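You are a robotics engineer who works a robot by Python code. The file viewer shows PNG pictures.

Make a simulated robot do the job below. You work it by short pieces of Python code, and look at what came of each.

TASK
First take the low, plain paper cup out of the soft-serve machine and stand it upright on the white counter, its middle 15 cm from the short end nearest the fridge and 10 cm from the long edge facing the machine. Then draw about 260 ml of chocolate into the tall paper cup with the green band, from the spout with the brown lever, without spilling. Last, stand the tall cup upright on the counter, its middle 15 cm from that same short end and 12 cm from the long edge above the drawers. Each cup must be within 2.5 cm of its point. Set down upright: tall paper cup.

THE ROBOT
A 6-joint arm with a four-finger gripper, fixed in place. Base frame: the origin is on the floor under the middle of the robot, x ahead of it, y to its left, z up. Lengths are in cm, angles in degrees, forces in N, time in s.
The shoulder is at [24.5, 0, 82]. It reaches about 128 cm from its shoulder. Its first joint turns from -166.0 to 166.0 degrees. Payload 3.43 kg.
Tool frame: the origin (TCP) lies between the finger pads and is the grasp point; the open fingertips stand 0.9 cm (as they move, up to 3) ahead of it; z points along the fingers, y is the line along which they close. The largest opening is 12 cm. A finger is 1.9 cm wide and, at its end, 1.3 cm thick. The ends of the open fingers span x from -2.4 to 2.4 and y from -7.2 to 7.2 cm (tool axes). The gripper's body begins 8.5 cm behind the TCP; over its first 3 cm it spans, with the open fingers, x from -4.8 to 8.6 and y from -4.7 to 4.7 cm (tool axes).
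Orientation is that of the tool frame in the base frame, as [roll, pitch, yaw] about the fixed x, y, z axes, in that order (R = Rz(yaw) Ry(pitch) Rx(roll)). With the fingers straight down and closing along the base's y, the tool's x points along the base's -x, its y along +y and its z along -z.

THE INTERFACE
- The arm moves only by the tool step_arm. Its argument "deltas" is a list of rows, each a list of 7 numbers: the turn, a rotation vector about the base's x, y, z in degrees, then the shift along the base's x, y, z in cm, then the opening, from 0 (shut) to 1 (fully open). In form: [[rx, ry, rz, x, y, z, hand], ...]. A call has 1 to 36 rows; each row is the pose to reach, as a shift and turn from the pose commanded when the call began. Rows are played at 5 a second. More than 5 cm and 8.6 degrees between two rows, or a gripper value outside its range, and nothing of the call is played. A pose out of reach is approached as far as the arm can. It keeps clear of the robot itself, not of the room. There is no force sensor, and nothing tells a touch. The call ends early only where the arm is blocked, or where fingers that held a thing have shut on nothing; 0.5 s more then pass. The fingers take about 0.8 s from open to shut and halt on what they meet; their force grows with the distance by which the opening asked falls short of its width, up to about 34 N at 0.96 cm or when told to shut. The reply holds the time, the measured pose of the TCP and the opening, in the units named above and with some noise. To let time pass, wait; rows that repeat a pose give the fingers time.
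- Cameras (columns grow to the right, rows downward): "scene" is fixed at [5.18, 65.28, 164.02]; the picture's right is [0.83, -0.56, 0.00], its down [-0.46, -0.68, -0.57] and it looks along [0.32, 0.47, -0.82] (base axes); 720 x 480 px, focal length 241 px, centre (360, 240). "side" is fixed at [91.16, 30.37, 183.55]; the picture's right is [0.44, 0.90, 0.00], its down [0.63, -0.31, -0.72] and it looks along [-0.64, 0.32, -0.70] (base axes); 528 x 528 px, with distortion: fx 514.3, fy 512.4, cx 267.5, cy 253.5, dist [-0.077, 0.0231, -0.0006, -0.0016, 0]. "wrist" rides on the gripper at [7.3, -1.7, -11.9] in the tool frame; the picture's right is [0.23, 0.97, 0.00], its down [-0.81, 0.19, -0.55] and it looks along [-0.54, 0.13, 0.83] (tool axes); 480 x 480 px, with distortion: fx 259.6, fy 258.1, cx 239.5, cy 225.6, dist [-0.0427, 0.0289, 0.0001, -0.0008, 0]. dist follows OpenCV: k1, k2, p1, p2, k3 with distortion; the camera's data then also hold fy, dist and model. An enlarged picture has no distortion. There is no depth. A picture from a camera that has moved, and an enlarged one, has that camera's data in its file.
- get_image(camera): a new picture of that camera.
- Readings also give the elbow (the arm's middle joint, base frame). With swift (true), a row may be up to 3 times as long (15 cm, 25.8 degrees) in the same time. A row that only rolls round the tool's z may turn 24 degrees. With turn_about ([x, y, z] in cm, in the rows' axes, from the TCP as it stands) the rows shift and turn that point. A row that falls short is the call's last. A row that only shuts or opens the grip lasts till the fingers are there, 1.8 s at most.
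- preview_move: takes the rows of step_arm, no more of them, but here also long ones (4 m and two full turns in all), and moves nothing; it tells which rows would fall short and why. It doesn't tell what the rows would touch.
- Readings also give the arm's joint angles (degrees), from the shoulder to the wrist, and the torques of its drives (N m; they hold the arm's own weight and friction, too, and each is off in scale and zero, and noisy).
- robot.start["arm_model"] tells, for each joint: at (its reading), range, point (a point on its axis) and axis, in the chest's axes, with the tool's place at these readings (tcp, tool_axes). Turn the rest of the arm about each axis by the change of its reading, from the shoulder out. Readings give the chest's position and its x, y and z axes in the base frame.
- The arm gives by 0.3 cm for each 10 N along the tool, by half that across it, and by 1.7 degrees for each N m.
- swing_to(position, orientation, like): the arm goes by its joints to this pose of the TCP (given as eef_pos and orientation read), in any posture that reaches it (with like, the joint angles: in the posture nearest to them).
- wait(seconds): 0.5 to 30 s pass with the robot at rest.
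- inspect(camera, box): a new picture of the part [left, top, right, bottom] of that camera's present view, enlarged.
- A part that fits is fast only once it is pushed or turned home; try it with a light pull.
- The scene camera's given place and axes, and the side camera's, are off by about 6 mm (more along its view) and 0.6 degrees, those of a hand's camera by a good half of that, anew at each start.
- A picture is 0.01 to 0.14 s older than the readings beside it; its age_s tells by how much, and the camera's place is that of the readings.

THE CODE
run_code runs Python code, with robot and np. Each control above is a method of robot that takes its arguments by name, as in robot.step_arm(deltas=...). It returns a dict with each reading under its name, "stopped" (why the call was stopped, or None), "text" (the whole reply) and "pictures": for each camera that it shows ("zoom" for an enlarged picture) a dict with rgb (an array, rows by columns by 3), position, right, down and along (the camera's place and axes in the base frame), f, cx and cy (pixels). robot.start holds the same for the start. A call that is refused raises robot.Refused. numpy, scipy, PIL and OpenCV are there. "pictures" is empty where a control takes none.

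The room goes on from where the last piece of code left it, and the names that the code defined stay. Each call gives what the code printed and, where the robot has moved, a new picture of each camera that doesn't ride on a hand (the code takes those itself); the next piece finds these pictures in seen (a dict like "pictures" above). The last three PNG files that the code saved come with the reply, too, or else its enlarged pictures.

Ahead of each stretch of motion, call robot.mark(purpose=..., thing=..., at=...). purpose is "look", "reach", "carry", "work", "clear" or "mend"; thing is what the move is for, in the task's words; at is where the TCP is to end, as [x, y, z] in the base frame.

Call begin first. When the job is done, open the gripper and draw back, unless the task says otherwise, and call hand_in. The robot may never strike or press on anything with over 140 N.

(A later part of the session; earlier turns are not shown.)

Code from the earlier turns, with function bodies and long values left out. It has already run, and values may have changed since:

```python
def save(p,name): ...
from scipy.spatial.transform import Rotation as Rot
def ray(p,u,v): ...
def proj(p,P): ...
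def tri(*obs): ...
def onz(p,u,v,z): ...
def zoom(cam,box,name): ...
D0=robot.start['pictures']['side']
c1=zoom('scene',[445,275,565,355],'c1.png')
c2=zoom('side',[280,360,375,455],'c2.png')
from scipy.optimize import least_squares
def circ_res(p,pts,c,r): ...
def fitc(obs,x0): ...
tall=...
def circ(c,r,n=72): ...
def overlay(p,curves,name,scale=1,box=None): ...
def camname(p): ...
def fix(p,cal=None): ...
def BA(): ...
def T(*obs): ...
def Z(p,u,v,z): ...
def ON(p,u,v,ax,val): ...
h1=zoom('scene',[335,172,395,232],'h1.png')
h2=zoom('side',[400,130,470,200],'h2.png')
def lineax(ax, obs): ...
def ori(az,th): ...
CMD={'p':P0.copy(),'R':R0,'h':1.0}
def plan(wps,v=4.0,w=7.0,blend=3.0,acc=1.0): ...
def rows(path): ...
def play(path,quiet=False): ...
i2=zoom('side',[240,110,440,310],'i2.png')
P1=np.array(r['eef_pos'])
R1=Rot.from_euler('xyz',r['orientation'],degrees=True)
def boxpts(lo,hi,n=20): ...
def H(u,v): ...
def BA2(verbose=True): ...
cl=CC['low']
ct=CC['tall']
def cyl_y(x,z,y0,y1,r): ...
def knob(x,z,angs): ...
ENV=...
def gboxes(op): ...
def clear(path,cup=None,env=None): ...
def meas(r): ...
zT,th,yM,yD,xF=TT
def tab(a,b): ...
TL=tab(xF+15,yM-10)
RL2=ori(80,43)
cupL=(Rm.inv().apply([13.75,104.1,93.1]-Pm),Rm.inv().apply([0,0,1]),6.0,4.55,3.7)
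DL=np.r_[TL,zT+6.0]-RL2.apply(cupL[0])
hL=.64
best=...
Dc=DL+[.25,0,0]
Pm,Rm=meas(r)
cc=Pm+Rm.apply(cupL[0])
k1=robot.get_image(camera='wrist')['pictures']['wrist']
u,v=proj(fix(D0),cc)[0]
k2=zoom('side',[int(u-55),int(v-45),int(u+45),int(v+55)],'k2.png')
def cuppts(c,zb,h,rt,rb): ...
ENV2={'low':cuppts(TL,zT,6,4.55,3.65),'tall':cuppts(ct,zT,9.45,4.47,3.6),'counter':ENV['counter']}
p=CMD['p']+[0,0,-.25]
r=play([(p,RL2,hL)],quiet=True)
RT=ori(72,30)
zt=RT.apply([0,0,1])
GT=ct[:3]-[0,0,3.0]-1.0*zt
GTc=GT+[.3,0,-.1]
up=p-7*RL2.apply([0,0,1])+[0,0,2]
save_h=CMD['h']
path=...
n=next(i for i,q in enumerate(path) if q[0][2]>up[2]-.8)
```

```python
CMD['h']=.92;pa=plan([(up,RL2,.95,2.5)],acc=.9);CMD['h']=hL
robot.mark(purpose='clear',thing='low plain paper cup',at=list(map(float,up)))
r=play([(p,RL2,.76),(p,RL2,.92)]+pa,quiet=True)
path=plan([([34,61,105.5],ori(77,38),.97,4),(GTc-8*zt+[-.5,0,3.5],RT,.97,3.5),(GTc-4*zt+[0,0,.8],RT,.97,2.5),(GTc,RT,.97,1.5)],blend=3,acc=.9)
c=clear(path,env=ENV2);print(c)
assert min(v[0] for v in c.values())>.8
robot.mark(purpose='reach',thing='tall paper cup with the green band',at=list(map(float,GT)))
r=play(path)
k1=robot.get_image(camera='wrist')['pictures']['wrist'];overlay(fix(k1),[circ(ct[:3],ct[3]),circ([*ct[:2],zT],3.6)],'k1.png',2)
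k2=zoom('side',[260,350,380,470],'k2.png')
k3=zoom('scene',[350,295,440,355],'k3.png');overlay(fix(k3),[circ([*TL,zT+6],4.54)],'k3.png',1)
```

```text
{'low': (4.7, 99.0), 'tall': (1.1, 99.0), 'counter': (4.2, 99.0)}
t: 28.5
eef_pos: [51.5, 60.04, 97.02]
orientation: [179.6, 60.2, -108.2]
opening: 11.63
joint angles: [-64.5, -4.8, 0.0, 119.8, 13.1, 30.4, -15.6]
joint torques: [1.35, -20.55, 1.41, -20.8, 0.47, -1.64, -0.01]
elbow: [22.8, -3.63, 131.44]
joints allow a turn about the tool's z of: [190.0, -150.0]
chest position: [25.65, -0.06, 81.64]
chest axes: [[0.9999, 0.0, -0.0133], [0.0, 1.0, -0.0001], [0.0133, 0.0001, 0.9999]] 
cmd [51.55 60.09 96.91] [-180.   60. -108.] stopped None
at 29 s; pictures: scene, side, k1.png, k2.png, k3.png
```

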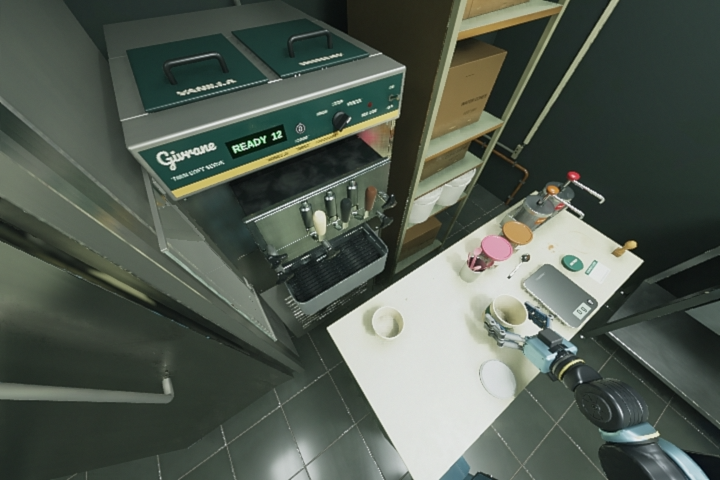

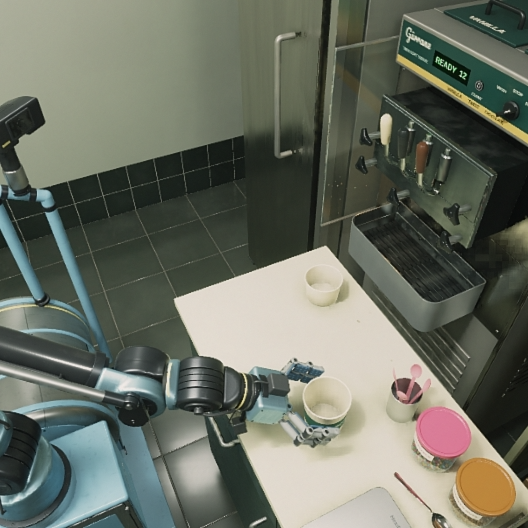

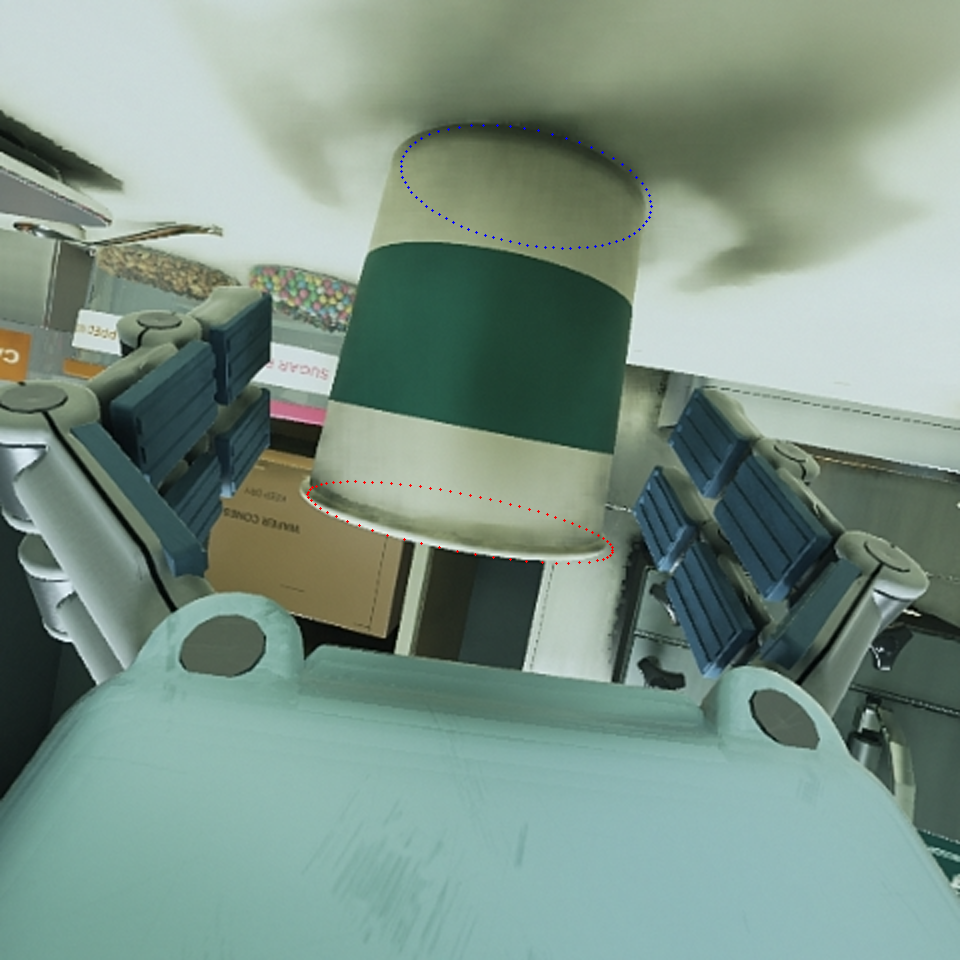

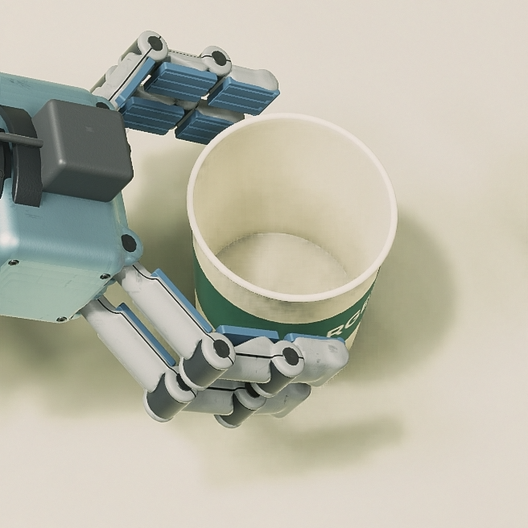

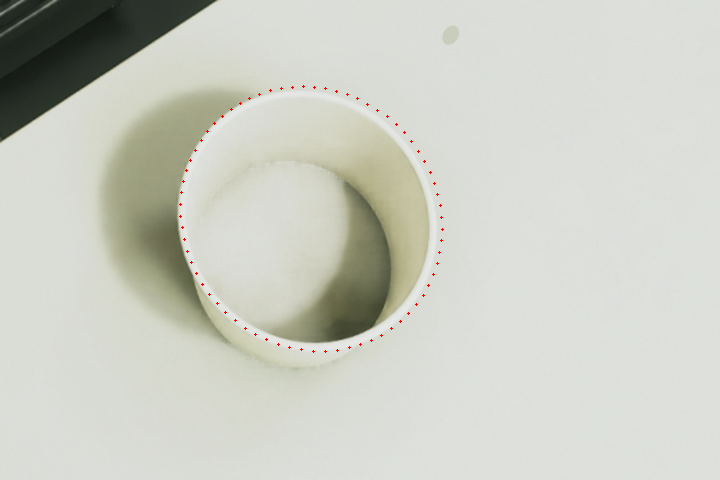

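```python
ktall=k1;ktall2=k2
hT=.633;p=CMD['p']+[-.1,.03,0]
r=play([(p,RT,.85),(p,RT,.73),(p,RT,hT)])
k1=robot.get_image(camera='wrist')['pictures']['wrist'];overlay(fix(k1),[circ(ct[:3],ct[3]),circ([*ct[:2],zT],3.6)],'k1.png',2)
k2=zoom('side',[260,350,380,470],'k2.png')
k3=zoom('scene',[460,285,565,355],'k3.png')
```

```text
t: 29.7
eef_pos: [51.26, 60.1, 97.12]
orientation: [179.7, 60.3, -108.4]
opening: 7.72
joint angles: [-64.9, -4.8, 0.0, 119.7, 11.6, 30.2, -14.0]
joint torques: [1.29, -19.75, 1.45, -19.16, 0.35, -1.2, -0.01]
elbow: [22.8, -3.63, 131.44]
joints allow a turn about the tool's z of: [190.0, -150.0]
chest position: [25.65, -0.07, 81.64]
chest axes: [[0.9999, 0.0, -0.0132], [0.0, 1.0, 0.0], [0.0132, 0.0, 0.9999]] 
cmd [51.45 60.12 96.91] [-180.   60. -108.] stopped None
at 30 s; pictures: scene, side, k1.png, k2.png, k3.png
```

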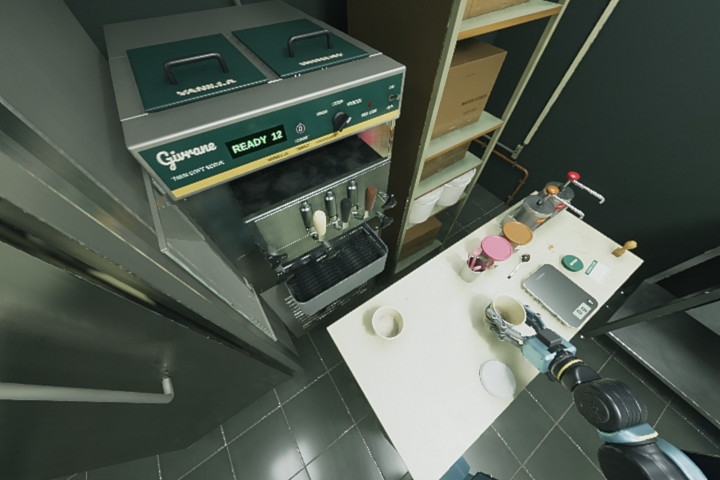

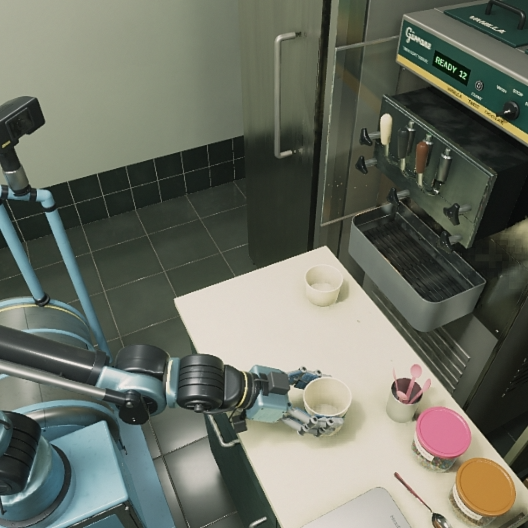

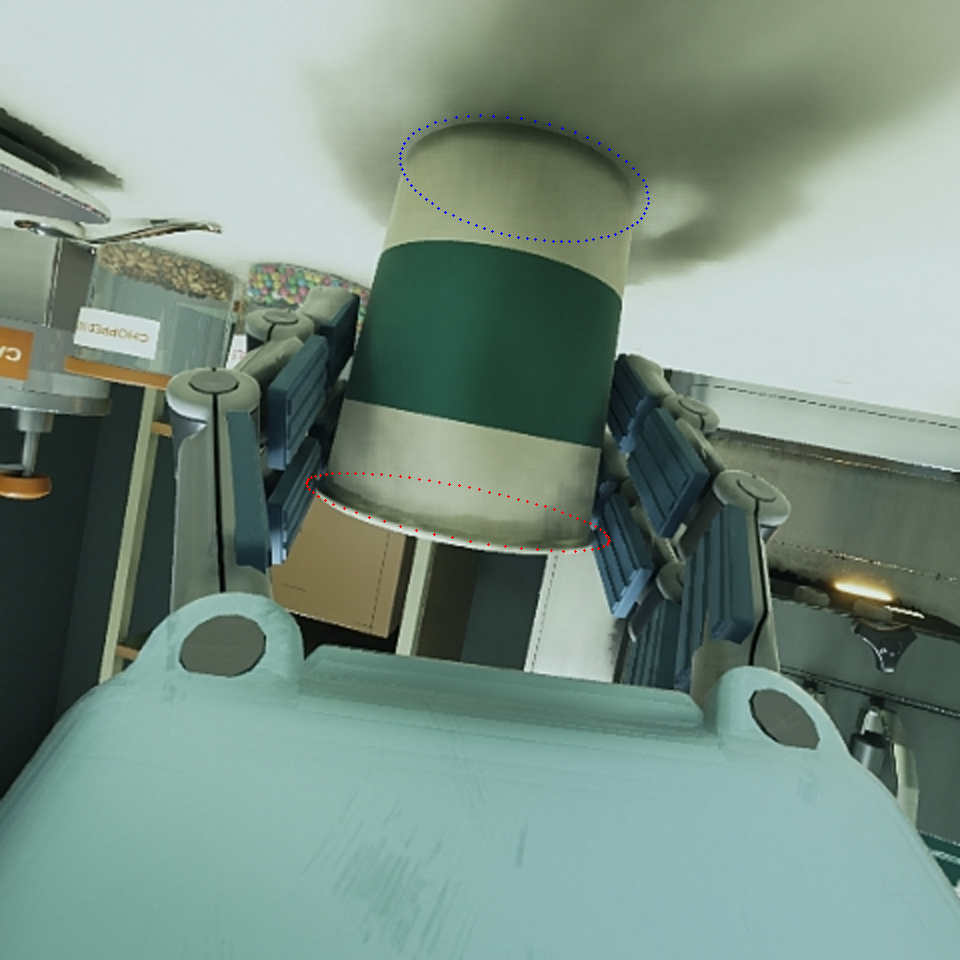

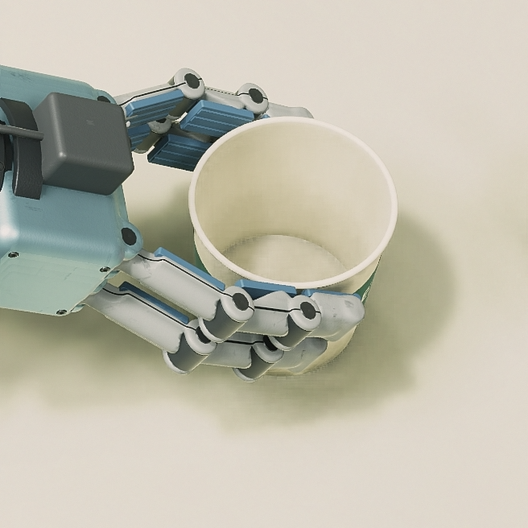

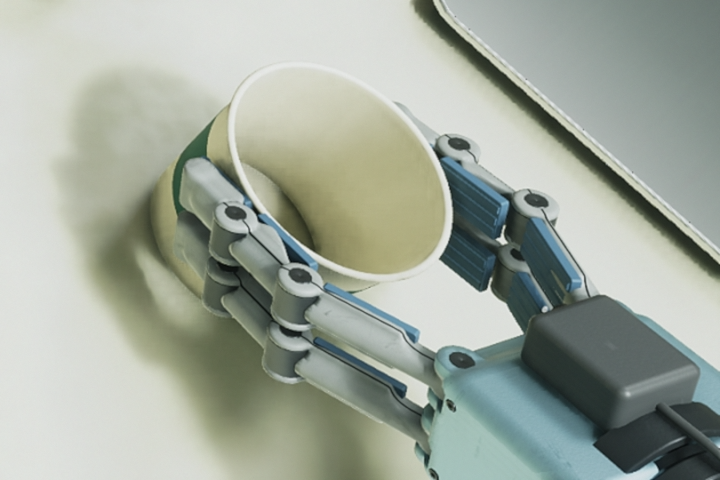

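```python
Pm,Rm=meas(r);cupT=(Rm.inv().apply(ct[:3]-Pm),Rm.inv().apply([0,0,1]),9.45,4.5,3.6);print(cupT)
m1=zoom('side',[80,300,260,480],'m1.png')
def wframe(P,R,j1):
    W=P-24.3*R.apply([0,0,1]);return W,Rot.from_euler('z',-j1,degrees=True)
def inframe(p,W,Q):
    q=dict(fix(p));q['position']=Q.inv().apply(q['position']-W)
    for k in('right','down','along'): q[k]=Q.inv().apply(q[k])
    return q
fa=inframe(i2,*wframe(P1,R1,-103.9));fb=inframe(m1,*wframe(Pm,Rm,r['joint angles'][0]))
def grid(y): return np.array([[x,y,z] for x in np.arange(-25,1,.25) for z in(0,-5,-10)]+[[x,y,z] for x in(0,-10,-20) for z in np.arange(-10,0,.25)])
overlay(fa,[grid(-3.5)],'m0.png',2);overlay(fb,[grid(-3.5)],'m1.png',2)
```

```text
(array([-2.49988031,  0.01083648, -0.44304852]), array([-0.86863151,  0.0025942 , -0.49545188]), 9.45, 4.5, 3.6)
at 30 s; pictures: m0.png, m1.png
```

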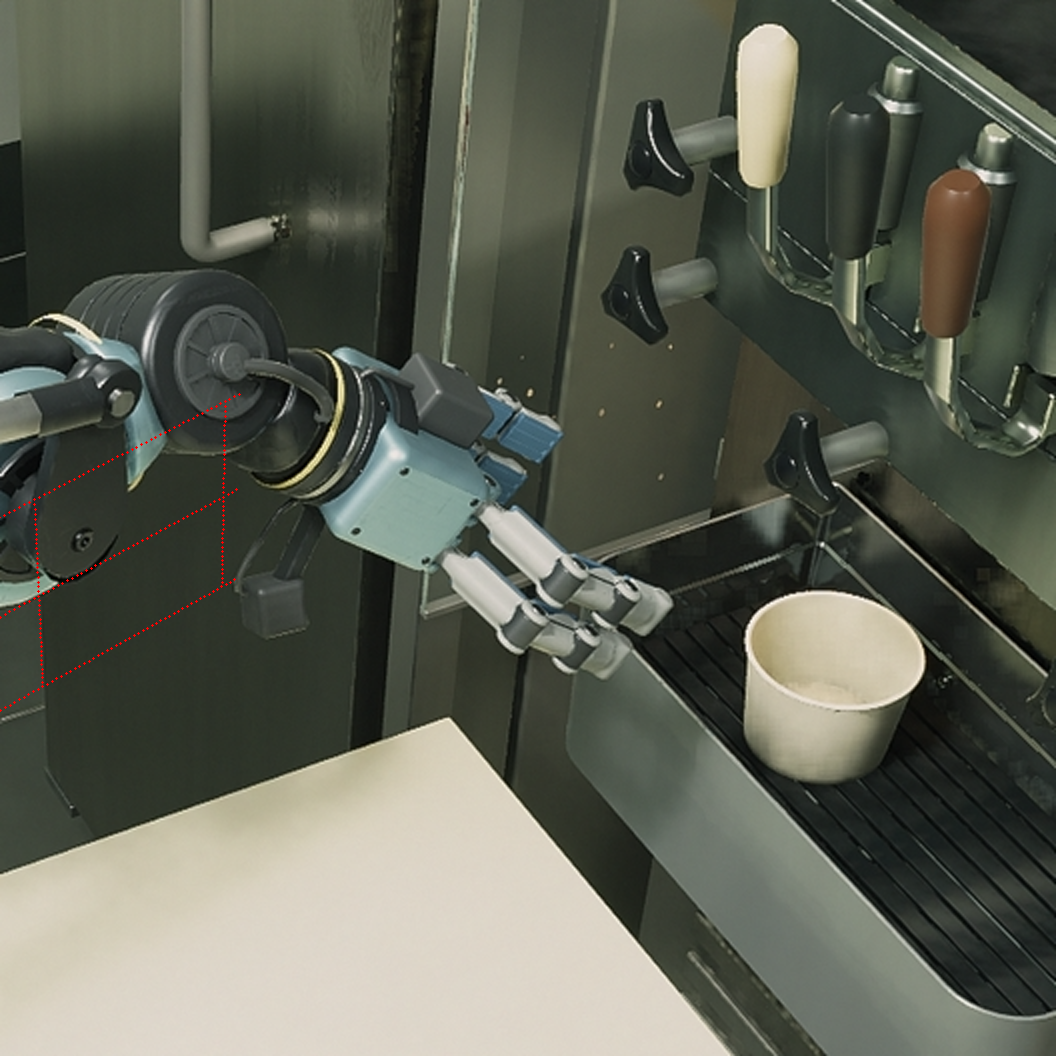

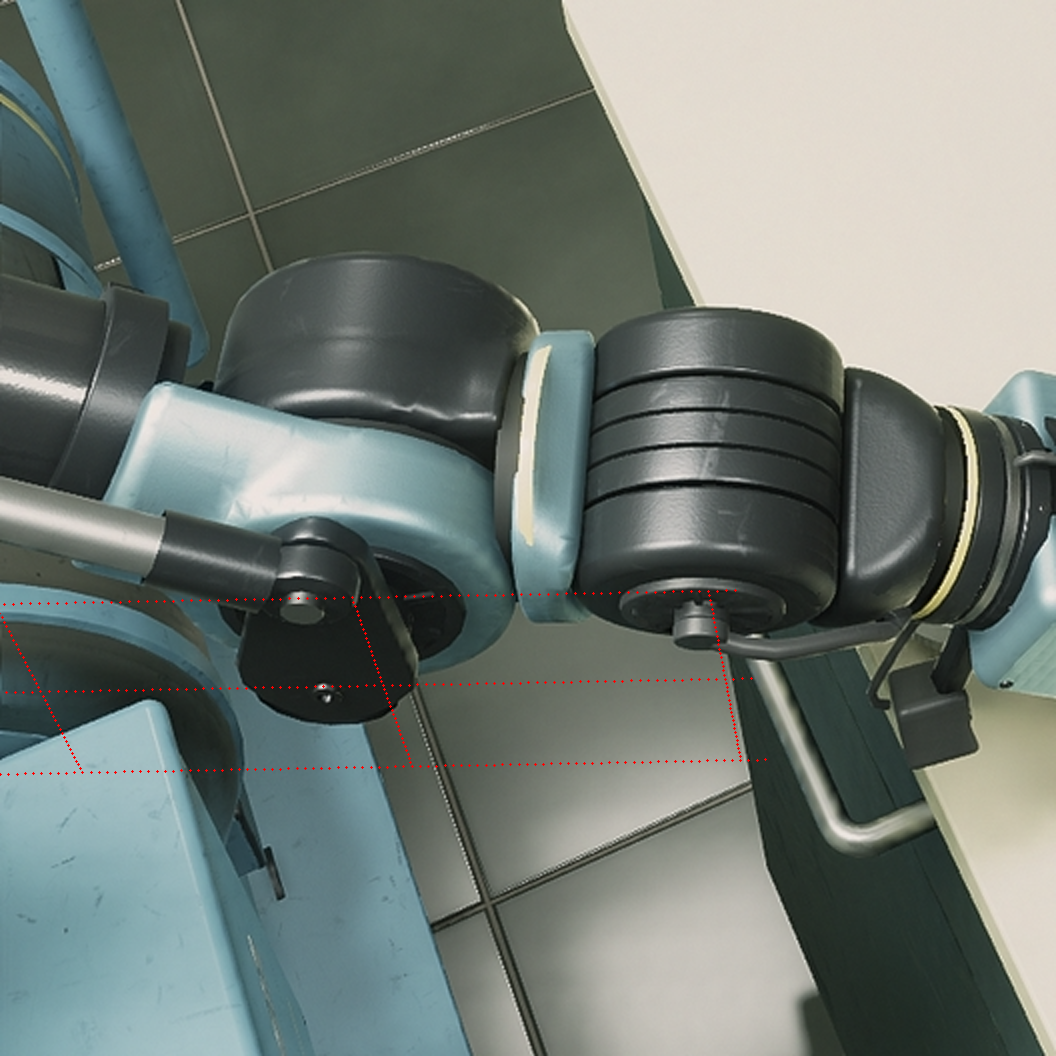

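```python
print('pivot bolt',tri((fa,*H(83,541)),(fb,*H(327,695))))
SP=np.array([27.35,105.75]);zG=87.12
RM=ori(90,30)
GM=np.r_[SP,zG+9.45]-RM.apply(cupT[0]);print(GM)
ENV['low']=ENV2['low']
ENV['levers']=np.vstack([np.array([[x+dx,y,z] for dx in(-.7,.7) for y,z in[(95.2,119.7),(96.2,118.2),(97.3,117.1),(98.6,116.3),(100,115.8),(101.2,116)]]) for x in(15.34,21.3,27.3)])
ENV['spoons']=np.vstack([circ([55.8,76,z],5,24) for z in(95,98,101,104)])
GMc=GM+[.2,0,-.1]
path=plan([(CMD['p']+[-.5,.5,4.5],RT,hT,2.2),([37,76,103.5],ori(82,30),hT,3.6),([28.2,87.5,103],RM,hT,3.2),([GMc[0],93,102.4],RM,hT,2.5)],blend=4,acc=.7)
print(len(path),clear(path,cupT))
```

```text
pivot bolt (array([-10.13,  -6.57,  -0.03]), [0.13, 0.13])
[ 27.36083648 104.88375112  94.18351588]
19 {'kmid': (4.8, 4.9), 'kLL': (15.7, 17.0), 'kRL': (4.7, 4.6), 'plate': (8.4, 5.9), 'spouts': (8.8, 6.3), 'trayF': (6.2, 2.1), 'trayL': (18.1, 19.6), 'trayB': (19.2, 15.5), 'counter': (3.6, 0.0), 'low': (3.8, 2.7), 'levers': (11.3, 11.2), 'spoons': (2.8, 3.8)}
at 30 s; pictures: none, as the robot has not moved
```

```python
x=GMc[0]
path=plan([(CMD['p']+[-.5,.5,4.5],RT,hT,2.2),([36.5,76,103.5],ori(82,30),hT,3.4),([28.2,87.5,103],RM,hT,3.0),([x,93,102.4],RM,hT,2.5),([x,101.3,102.1],RM,hT,2.2),([x,104,99.5],RM,hT,1.8),([x,GMc[1],95.5],RM,hT,1.6),(GMc,RM,hT,.6)],blend=3,acc=.6)
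c=clear(path,cupT);print(len(path),c);print(robot.preview_move(deltas=rows(path))['text'])
assert min(min(v) for k,v in c.items() if k!='counter')>1.4 and len(path)<=36
robot.mark(purpose='carry',thing='tall paper cup with the green band',at=list(map(float,GM)))
r=play(path)
Pm,Rm=meas(r);cc=Pm+Rm.apply(cupT[0]);print(cc)
k1=robot.get_image(camera='wrist')['pictures']['wrist'];overlay(fix(k1),[circ(cc,4.45)],'k1.png',1)
k2=zoom('side',[370,205,480,315],'k2.png');overlay(fix(k2),[circ(cc,4.45),circ([*cc[:2],zG],3.6)],'k2.png',2)
k3=zoom('scene',[300,215,405,285],'k3.png');overlay(fix(k3),[circ(cc,4.45)],'k3.png',1)
```

```text
30 {'kmid': (2.1, 4.5), 'kLL': (14.9, 16.7), 'kRL': (1.9, 4.2), 'plate': (4.3, 3.8), 'spouts': (4.1, 3.0), 'trayF': (2.5, 1.8), 'trayL': (17.1, 19.4), 'trayB': (4.8, 2.9), 'counter': (2.9, 0.0), 'low': (3.8, 2.5), 'levers': (6.5, 11.1), 'spoons': (3.0, 3.9)}
every row is in reach
t: 36.0
eef_pos: [27.17, 104.9, 94.27]
orientation: [180.0, 60.2, -90.1]
opening: 7.66
joint angles: [-89.1, 39.6, 0.0, 108.0, 0.8, 29.8, -1.8]
joint torques: [1.51, -49.67, 1.47, -22.54, 0.25, -1.85, 0.0]
elbow: [25.02, 31.71, 120.47]
joints allow a turn about the tool's z of: [170.0, -170.0]
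chest position: [25.65, -0.06, 81.64]
chest axes: [[0.9999, 0.0, -0.0132], [0.0, 1.0, -0.0001], [0.0132, 0.0001, 0.9999]] 
cmd [ 27.56 104.88  94.08] [180.  60. -90.] stopped None
[ 27.16066088 105.75793082  96.65949335]
at 36 s; pictures: scene, side, k1.png, k2.png, k3.png
```

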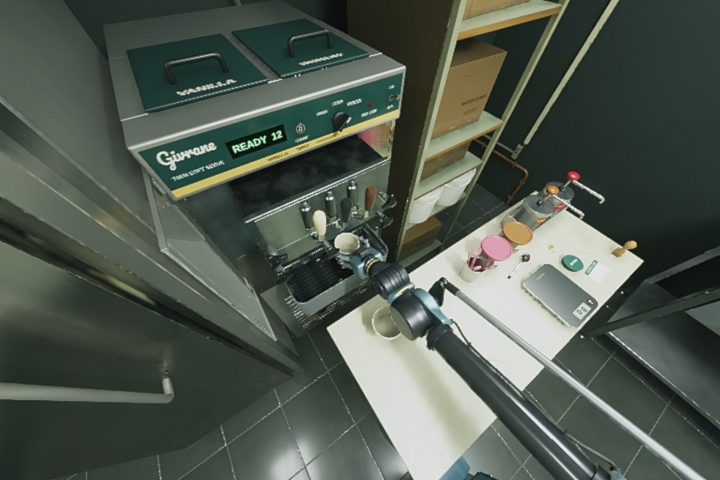

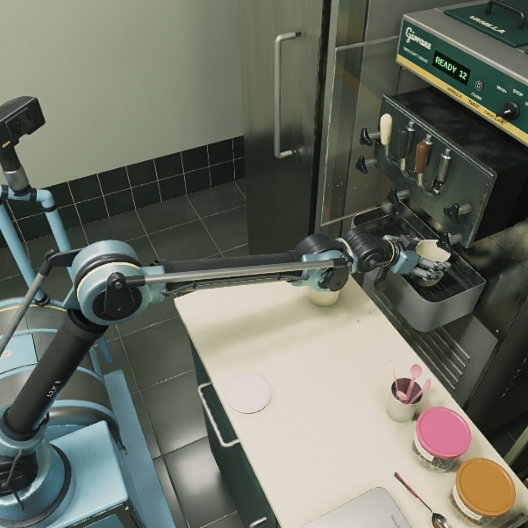

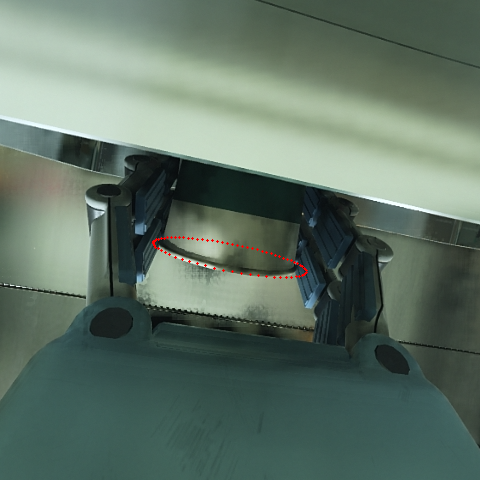

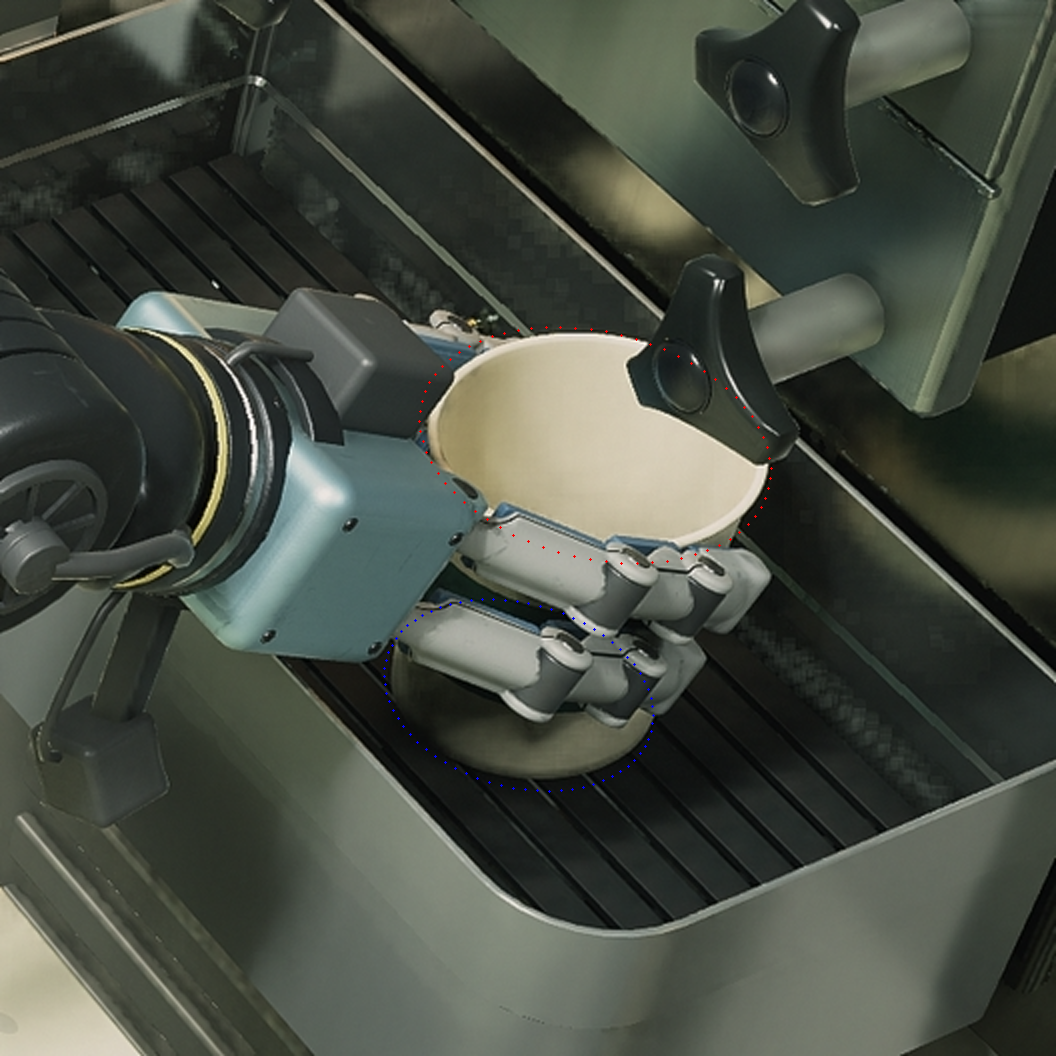

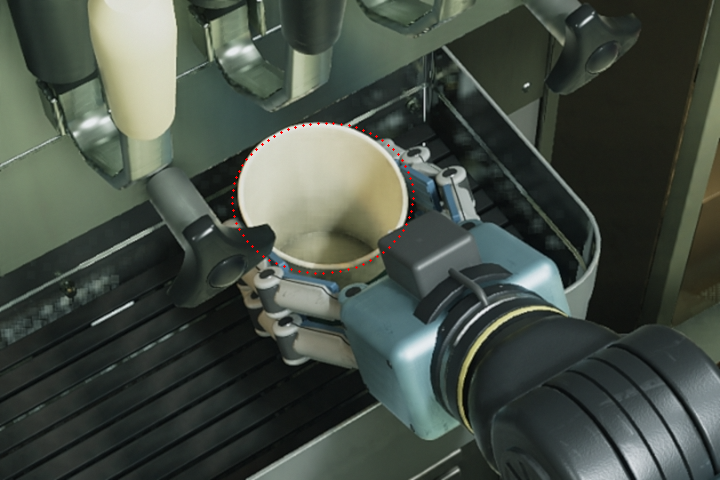

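```python
p=CMD['p']+[0.1,0,-.15]
r=play([(p,RM,hT)],quiet=True)
GMplace=p.copy()
back=p-14*RM.apply([0,0,1])+[0,0,.5]
robot.mark(purpose='clear',thing='tall paper cup with the green band',at=list(map(float,back)))
ENV['tall']=cuppts(SP,zG,9.45,4.47,3.6)
CMD['h']=.92;pa=plan([(back,RM,.92,3)],acc=.8);print(clear(pa));CMD['h']=hT
r=play([(p,RM,.76),(p,RM,.92)]+pa)
n1=robot.get_image(camera='wrist')['pictures']['wrist'];overlay(fix(n1),[circ([*SP,zG+9.45],4.45),circ([*SP,107.6],.8,16)],'n1.png',2)
n2=zoom('side',[390,220,470,300],'n2.png')
n3=zoom('scene',[316,222,376,262],'n3.png')
```

```text
{'kmid': (5.6, 99.0), 'kLL': (14.6, 99.0), 'kRL': (5.5, 99.0), 'plate': (6.8, 99.0), 'spouts': (6.8, 99.0), 'trayF': (2.4, 99.0), 'trayL': (15.4, 99.0), 'trayB': (6.0, 99.0), 'counter': (2.8, 99.0), 'low': (1.8, 99.0), 'levers': (11.2, 99.0), 'spoons': (17.2, 99.0), 'tall': (0.8, 99.0)}
t: 39.6
eef_pos: [27.36, 92.73, 101.5]
orientation: [179.5, 60.1, -90.2]
opening: 11.01
joint angles: [-88.9, 23.2, 0.0, 108.2, 1.4, 29.8, -2.4]
joint torques: [0.87, -40.57, 1.37, -22.4, 0.23, -1.82, -0.03]
elbow: [24.89, 19.78, 128.0]
joints allow a turn about the tool's z of: [170.0, -170.0]
chest position: [25.65, -0.06, 81.64]
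chest axes: [[0.9999, 0.0, -0.0132], [0.0, 1.0, -0.0001], [0.0132, 0.0001, 0.9999]] 
cmd [ 27.66  92.76 101.43] [180.  60. -90.] stopped None
at 40 s; pictures: scene, side, n1.png, n2.png, n3.png
```

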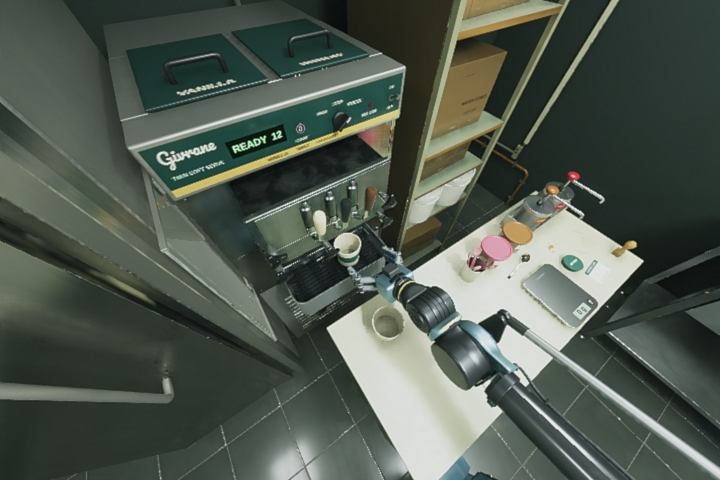

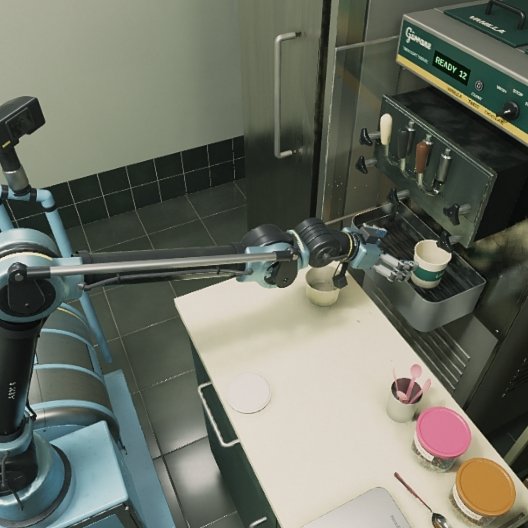

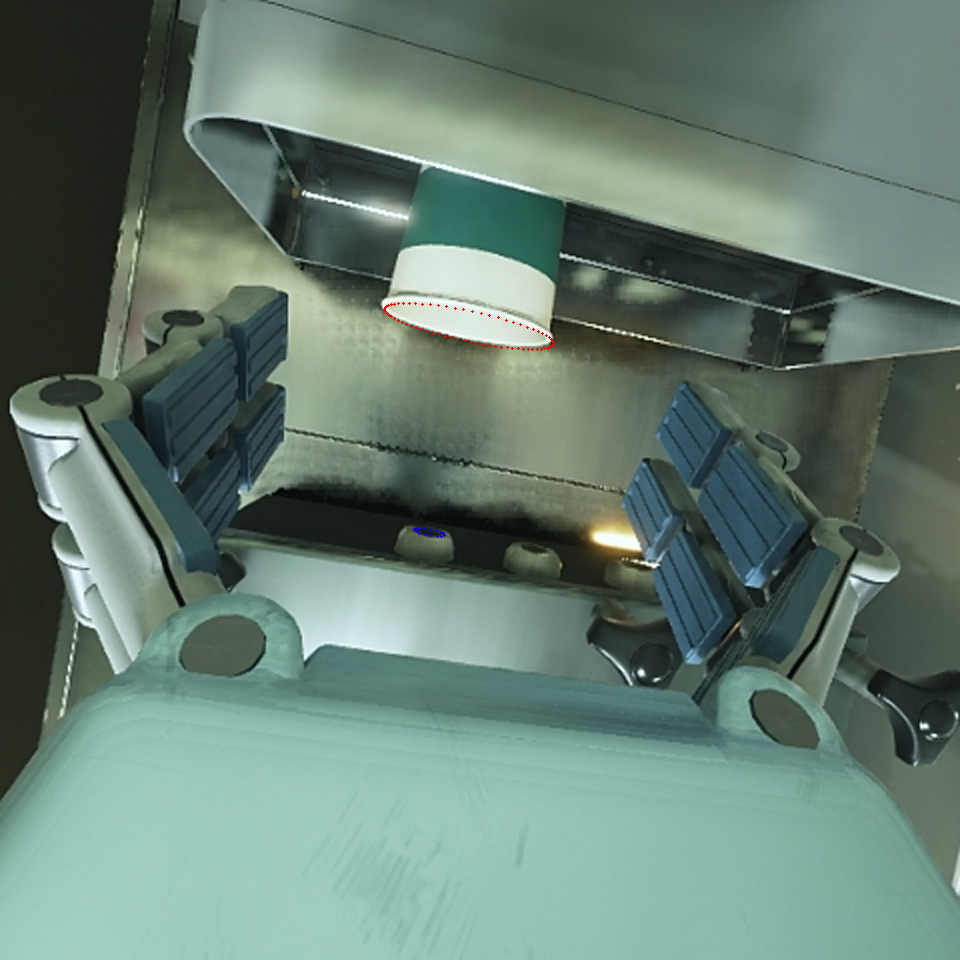

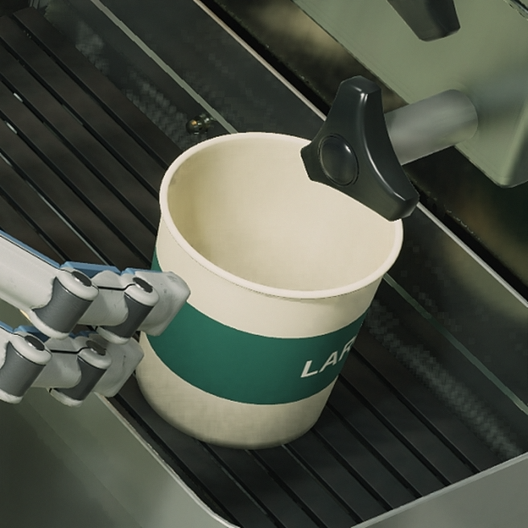

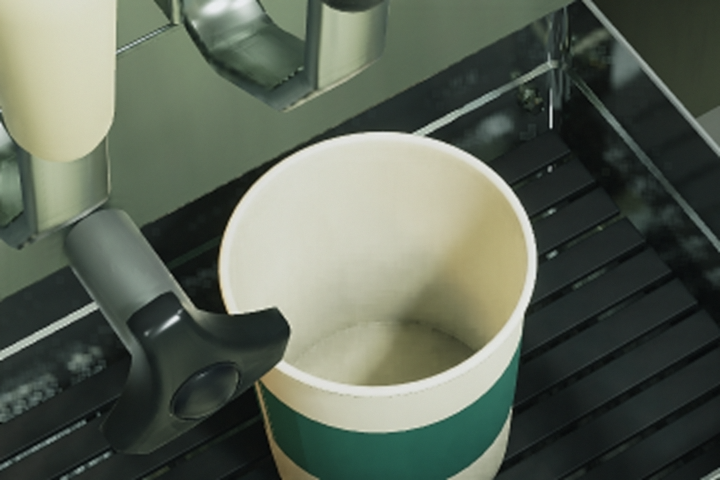

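```python
F=fix
print('outer rim',fitc([(F(p),q) for p,q in tall[:2]],ct))
print('inner rim',fitc([(F(c2),[(135,200),(250,96),(386,215),(270,318)]),(F(c1),[(294,180),(357,120),(490,245),(430,301)])],ct))
def fit_fixed(obs,c,z0,r0):
    s=least_squares(lambda x:np.concatenate([circ_res(F(p),pts,np.array([c[0],c[1],x[0]]),x[1]) for p,pts in obs]),[z0,r0]);return s.x.round(2),s.fun.round(2)
cxy=fitc([(F(p),q) for p,q in tall[:2]],ct)[0]
fl=[(c2,[(168,262),(235,239),(300,260),(332,298)]),(c1,[(298,198),(335,215),(365,250),(376,288)])]
print('floor',fit_fixed(fl,cxy,90.5,3.5))
for z in(90.2,90.4,90.6,90.8): print(z,[np.round(np.mean(circ_res(F(p),pts,np.array([*cxy[:2],z]),0)),2) for p,pts in fl])
bo=[(c1,[(222,250),(260,321),(325,344)]),(c2,[(243,433),(170,404),(310,411)])]
print('bottom',fit_fixed(bo,cxy,90,3.6),[np.round(np.mean(circ_res(F(p),pts,np.array([*cxy[:2],90.06]),0)),2) for p,pts in bo])
cm,e=fitc([(F(n3),[(380,131),(538,258),(372,396),(219,265),(490,166),(270,167)]),(F(n2),[(255,132),(159,200),(300,298),(403,232),(200,263)])],[27.3,105.7,96.5,4.45]);print('cup now',cm,e)
print('lever',[(n,ON(h2,u,v,0,27.29)) for n,u,v in[('top',176,108),('handle bottom',152,316),('bend',145,420),('b2',170,462),('b3',230,480),('b4',265,460)]])
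print('hb',T((h2,152,314),(h1,384,291)))
print('cheek right',T((h2,305,411),(h1,307,262)),T((h2,285,467),(h1,306,306)),[ON(h2,u,v,0,28.4) for u,v in[(305,411),(335,401),(285,467),(318,458)]])
def rin(h): return 3.52+(4.2-3.52)*h/9.45
overlay(F(c2),[circ([*cxy[:2],90.06+.35],rin(.35)),circ([*cxy[:2],cxy[2]],4.2)],'o1.png',2)
overlay(F(n3),[circ([*cm[:2],cm[2]-9.45+.35],rin(.35)),circ(cm[:3],4.2),circ([*cm[:2],cm[2]-9.45+6.2],rin(6.2))],'o2.png',2)
overlay(F(n2),[np.vstack([circ([*cm[:2],cm[2]-9.45+h],rin(h)+.08) for h in(0,3,6,9)])],'o3.png',2)
```

```text
outer rim (array([51.52, 60.9 , 99.49,  4.47]), np.float64(0.08))
inner rim (array([51.56, 60.88, 99.55,  4.19]), np.float64(0.06))
floor (array([90.77,  3.63]), array([ 0.01, -0.01,  0.03,  0.01, -0.03,  0.03, -0.01, -0.02]))
90.2 [np.float64(3.89), np.float64(3.95)]
90.4 [np.float64(3.8), np.float64(3.83)]
90.6 [np.float64(3.71), np.float64(3.72)]
90.8 [np.float64(3.62), np.float64(3.6)]
bottom (array([90.32,  3.68]), array([-0.05,  0.04,  0.04, -0.02,  0.03, -0.04])) [np.float64(3.58), np.float64(3.56)]
cup now [ 27.36 105.79  96.39   4.52] 0.03
lever [('top', array([ 27.29,  94.27, 130.39])), ('handle bottom', array([ 27.29,  95.22, 123.52])), ('bend', array([ 27.29,  95.92, 119.75])), ('b2', array([ 27.29,  97.31, 117.8 ])), ('b3', array([ 27.29,  99.89, 116.27])), ('b4', array([ 27.29, 101.1 , 116.6 ]))]
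hb (array([ 27.36,  95.14, 123.67]), [0.01, 0.01])
cheek right (array([ 28.49, 100.78, 119.24]), [0.03, 0.03]) (array([ 28.42, 100.72, 117.23]), [0.0, 0.0]) [array([ 28.4 , 100.91, 119.16]), array([ 28.4 , 102.  , 119.15]), array([ 28.4 , 100.74, 117.21]), array([ 28.4 , 101.98, 117.12])]
at 40 s; pictures: o1.png, o2.png, o3.png
```

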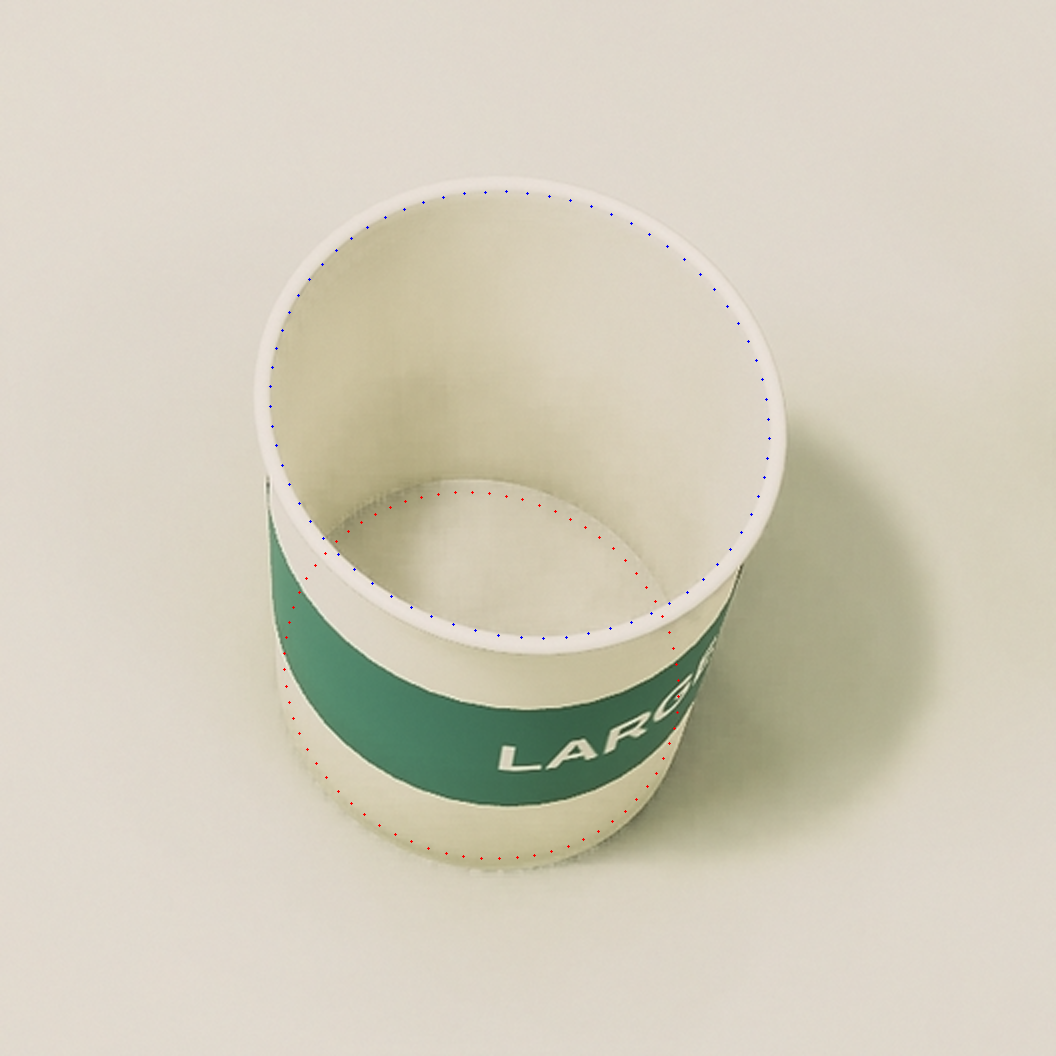

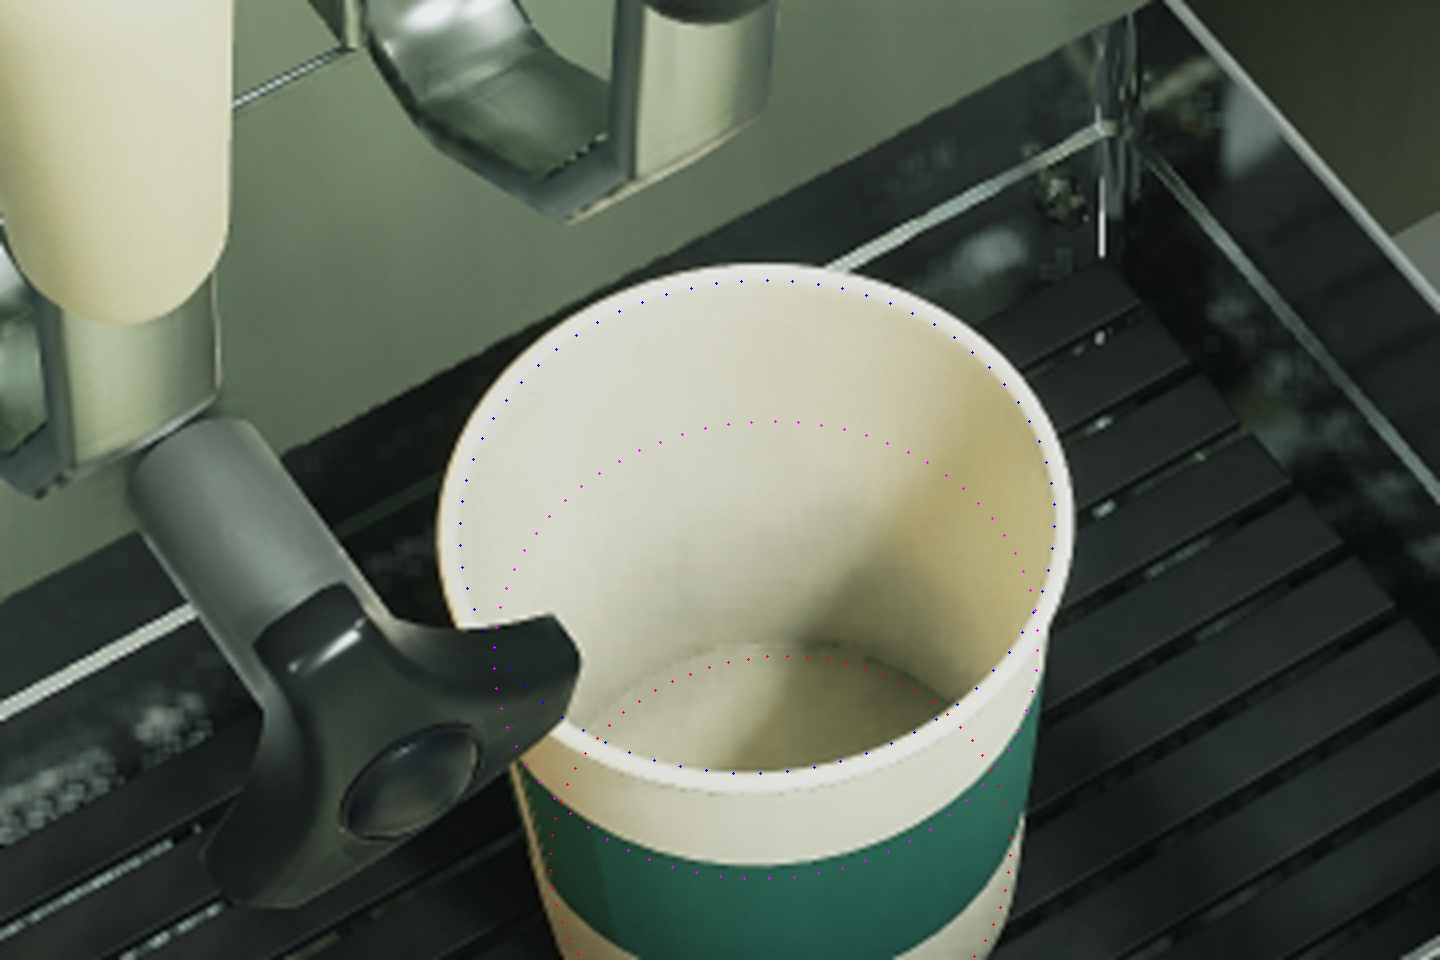

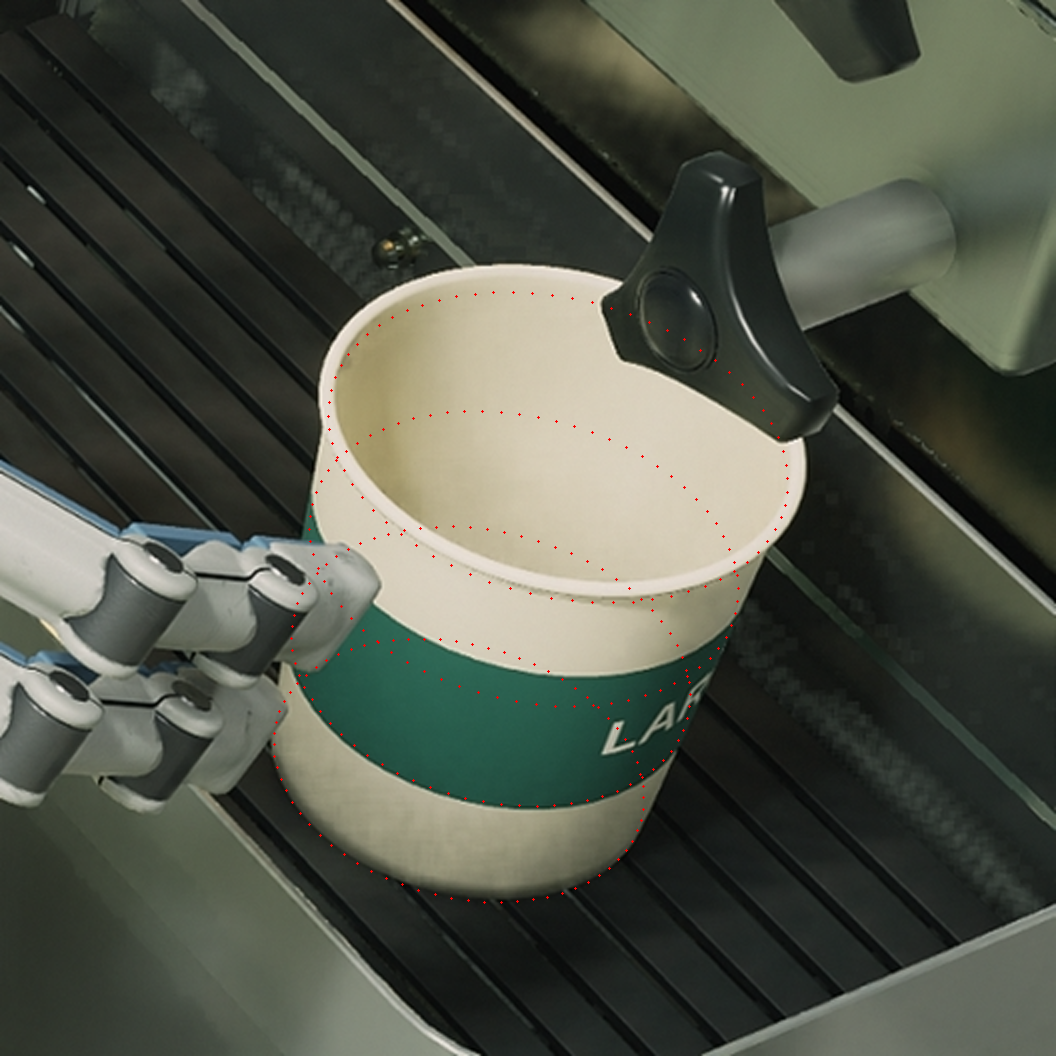

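```python
def handle(x): return np.vstack([circ([x,95.17-.97*f,123.6+6.85*f],.92+.33*min(1,f/.8),20) for f in np.linspace(0,1,15)]+[circ([x,95.9-.7*f,119.7+3.9*f],.7,12) for f in np.linspace(0,1,8)])
ENV['black']=handle(21.3);ENV['brown']=handle(27.3);ENV['kRU']=knob(36.25,118.4,(-22,98,218))
RV=ori(112,18);zv=RV.apply([0,0,1]);HC=np.array([27.3,94.65,127.2]);GV=HC-1.5*zv;GVc=GV+[.25,0,-.1]
hV=.38
path=plan([([29,87,108],ori(94,28),.8,3),(GVc-10*zv+[0,0,-3.5],RV,.45,3.6),(GVc-5.5*zv,RV,hV,2),(GVc,RV,hV,1.3)],blend=3,acc=.8)
c=clear(path);print(len(path),c);print(robot.preview_move(deltas=rows(path))['text'])
assert min(v[0] for v in c.values())>.6
robot.mark(purpose='reach',thing='brown lever',at=list(map(float,GV)))
r=play(path)
k1=robot.get_image(camera='wrist')['pictures']['wrist'];overlay(fix(k1),[np.array([[27.3,95.17-.97*f,123.6+6.85*f] for f in np.linspace(0,1,15)]),np.array([[x,101.45,118.15] for x in np.linspace(26,28.6,10)])],'k1.png',2)
k2=zoom('side',[360,100,480,220],'k2.png')
k3=zoom('scene',[310,170,460,270],'k3.png')
```

```text
19 {'kmid': (5.0, 99.0), 'kLL': (14.6, 99.0), 'kRL': (4.7, 99.0), 'plate': (9.6, 99.0), 'spouts': (10.1, 99.0), 'trayF': (6.5, 99.0), 'trayL': (16.8, 99.0), 'trayB': (20.1, 99.0), 'counter': (8.9, 99.0), 'low': (2.9, 99.0), 'levers': (5.0, 99.0), 'spoons': (16.0, 99.0), 'tall': (9.5, 99.0), 'black': (0.2, 99.0), 'brown': (0.7, 99.0), 'kRU': (5.4, 99.0)}
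every row is in reach
Traceback (most recent call last):
  File "code34", line 7, in <module>
    assert min(v[0] for v in c.values())>.6
           ^^^^^^^^^^^^^^^^^^^^^^^^^^^^^^^^
AssertionError
at 40 s; pictures: scene, side
```

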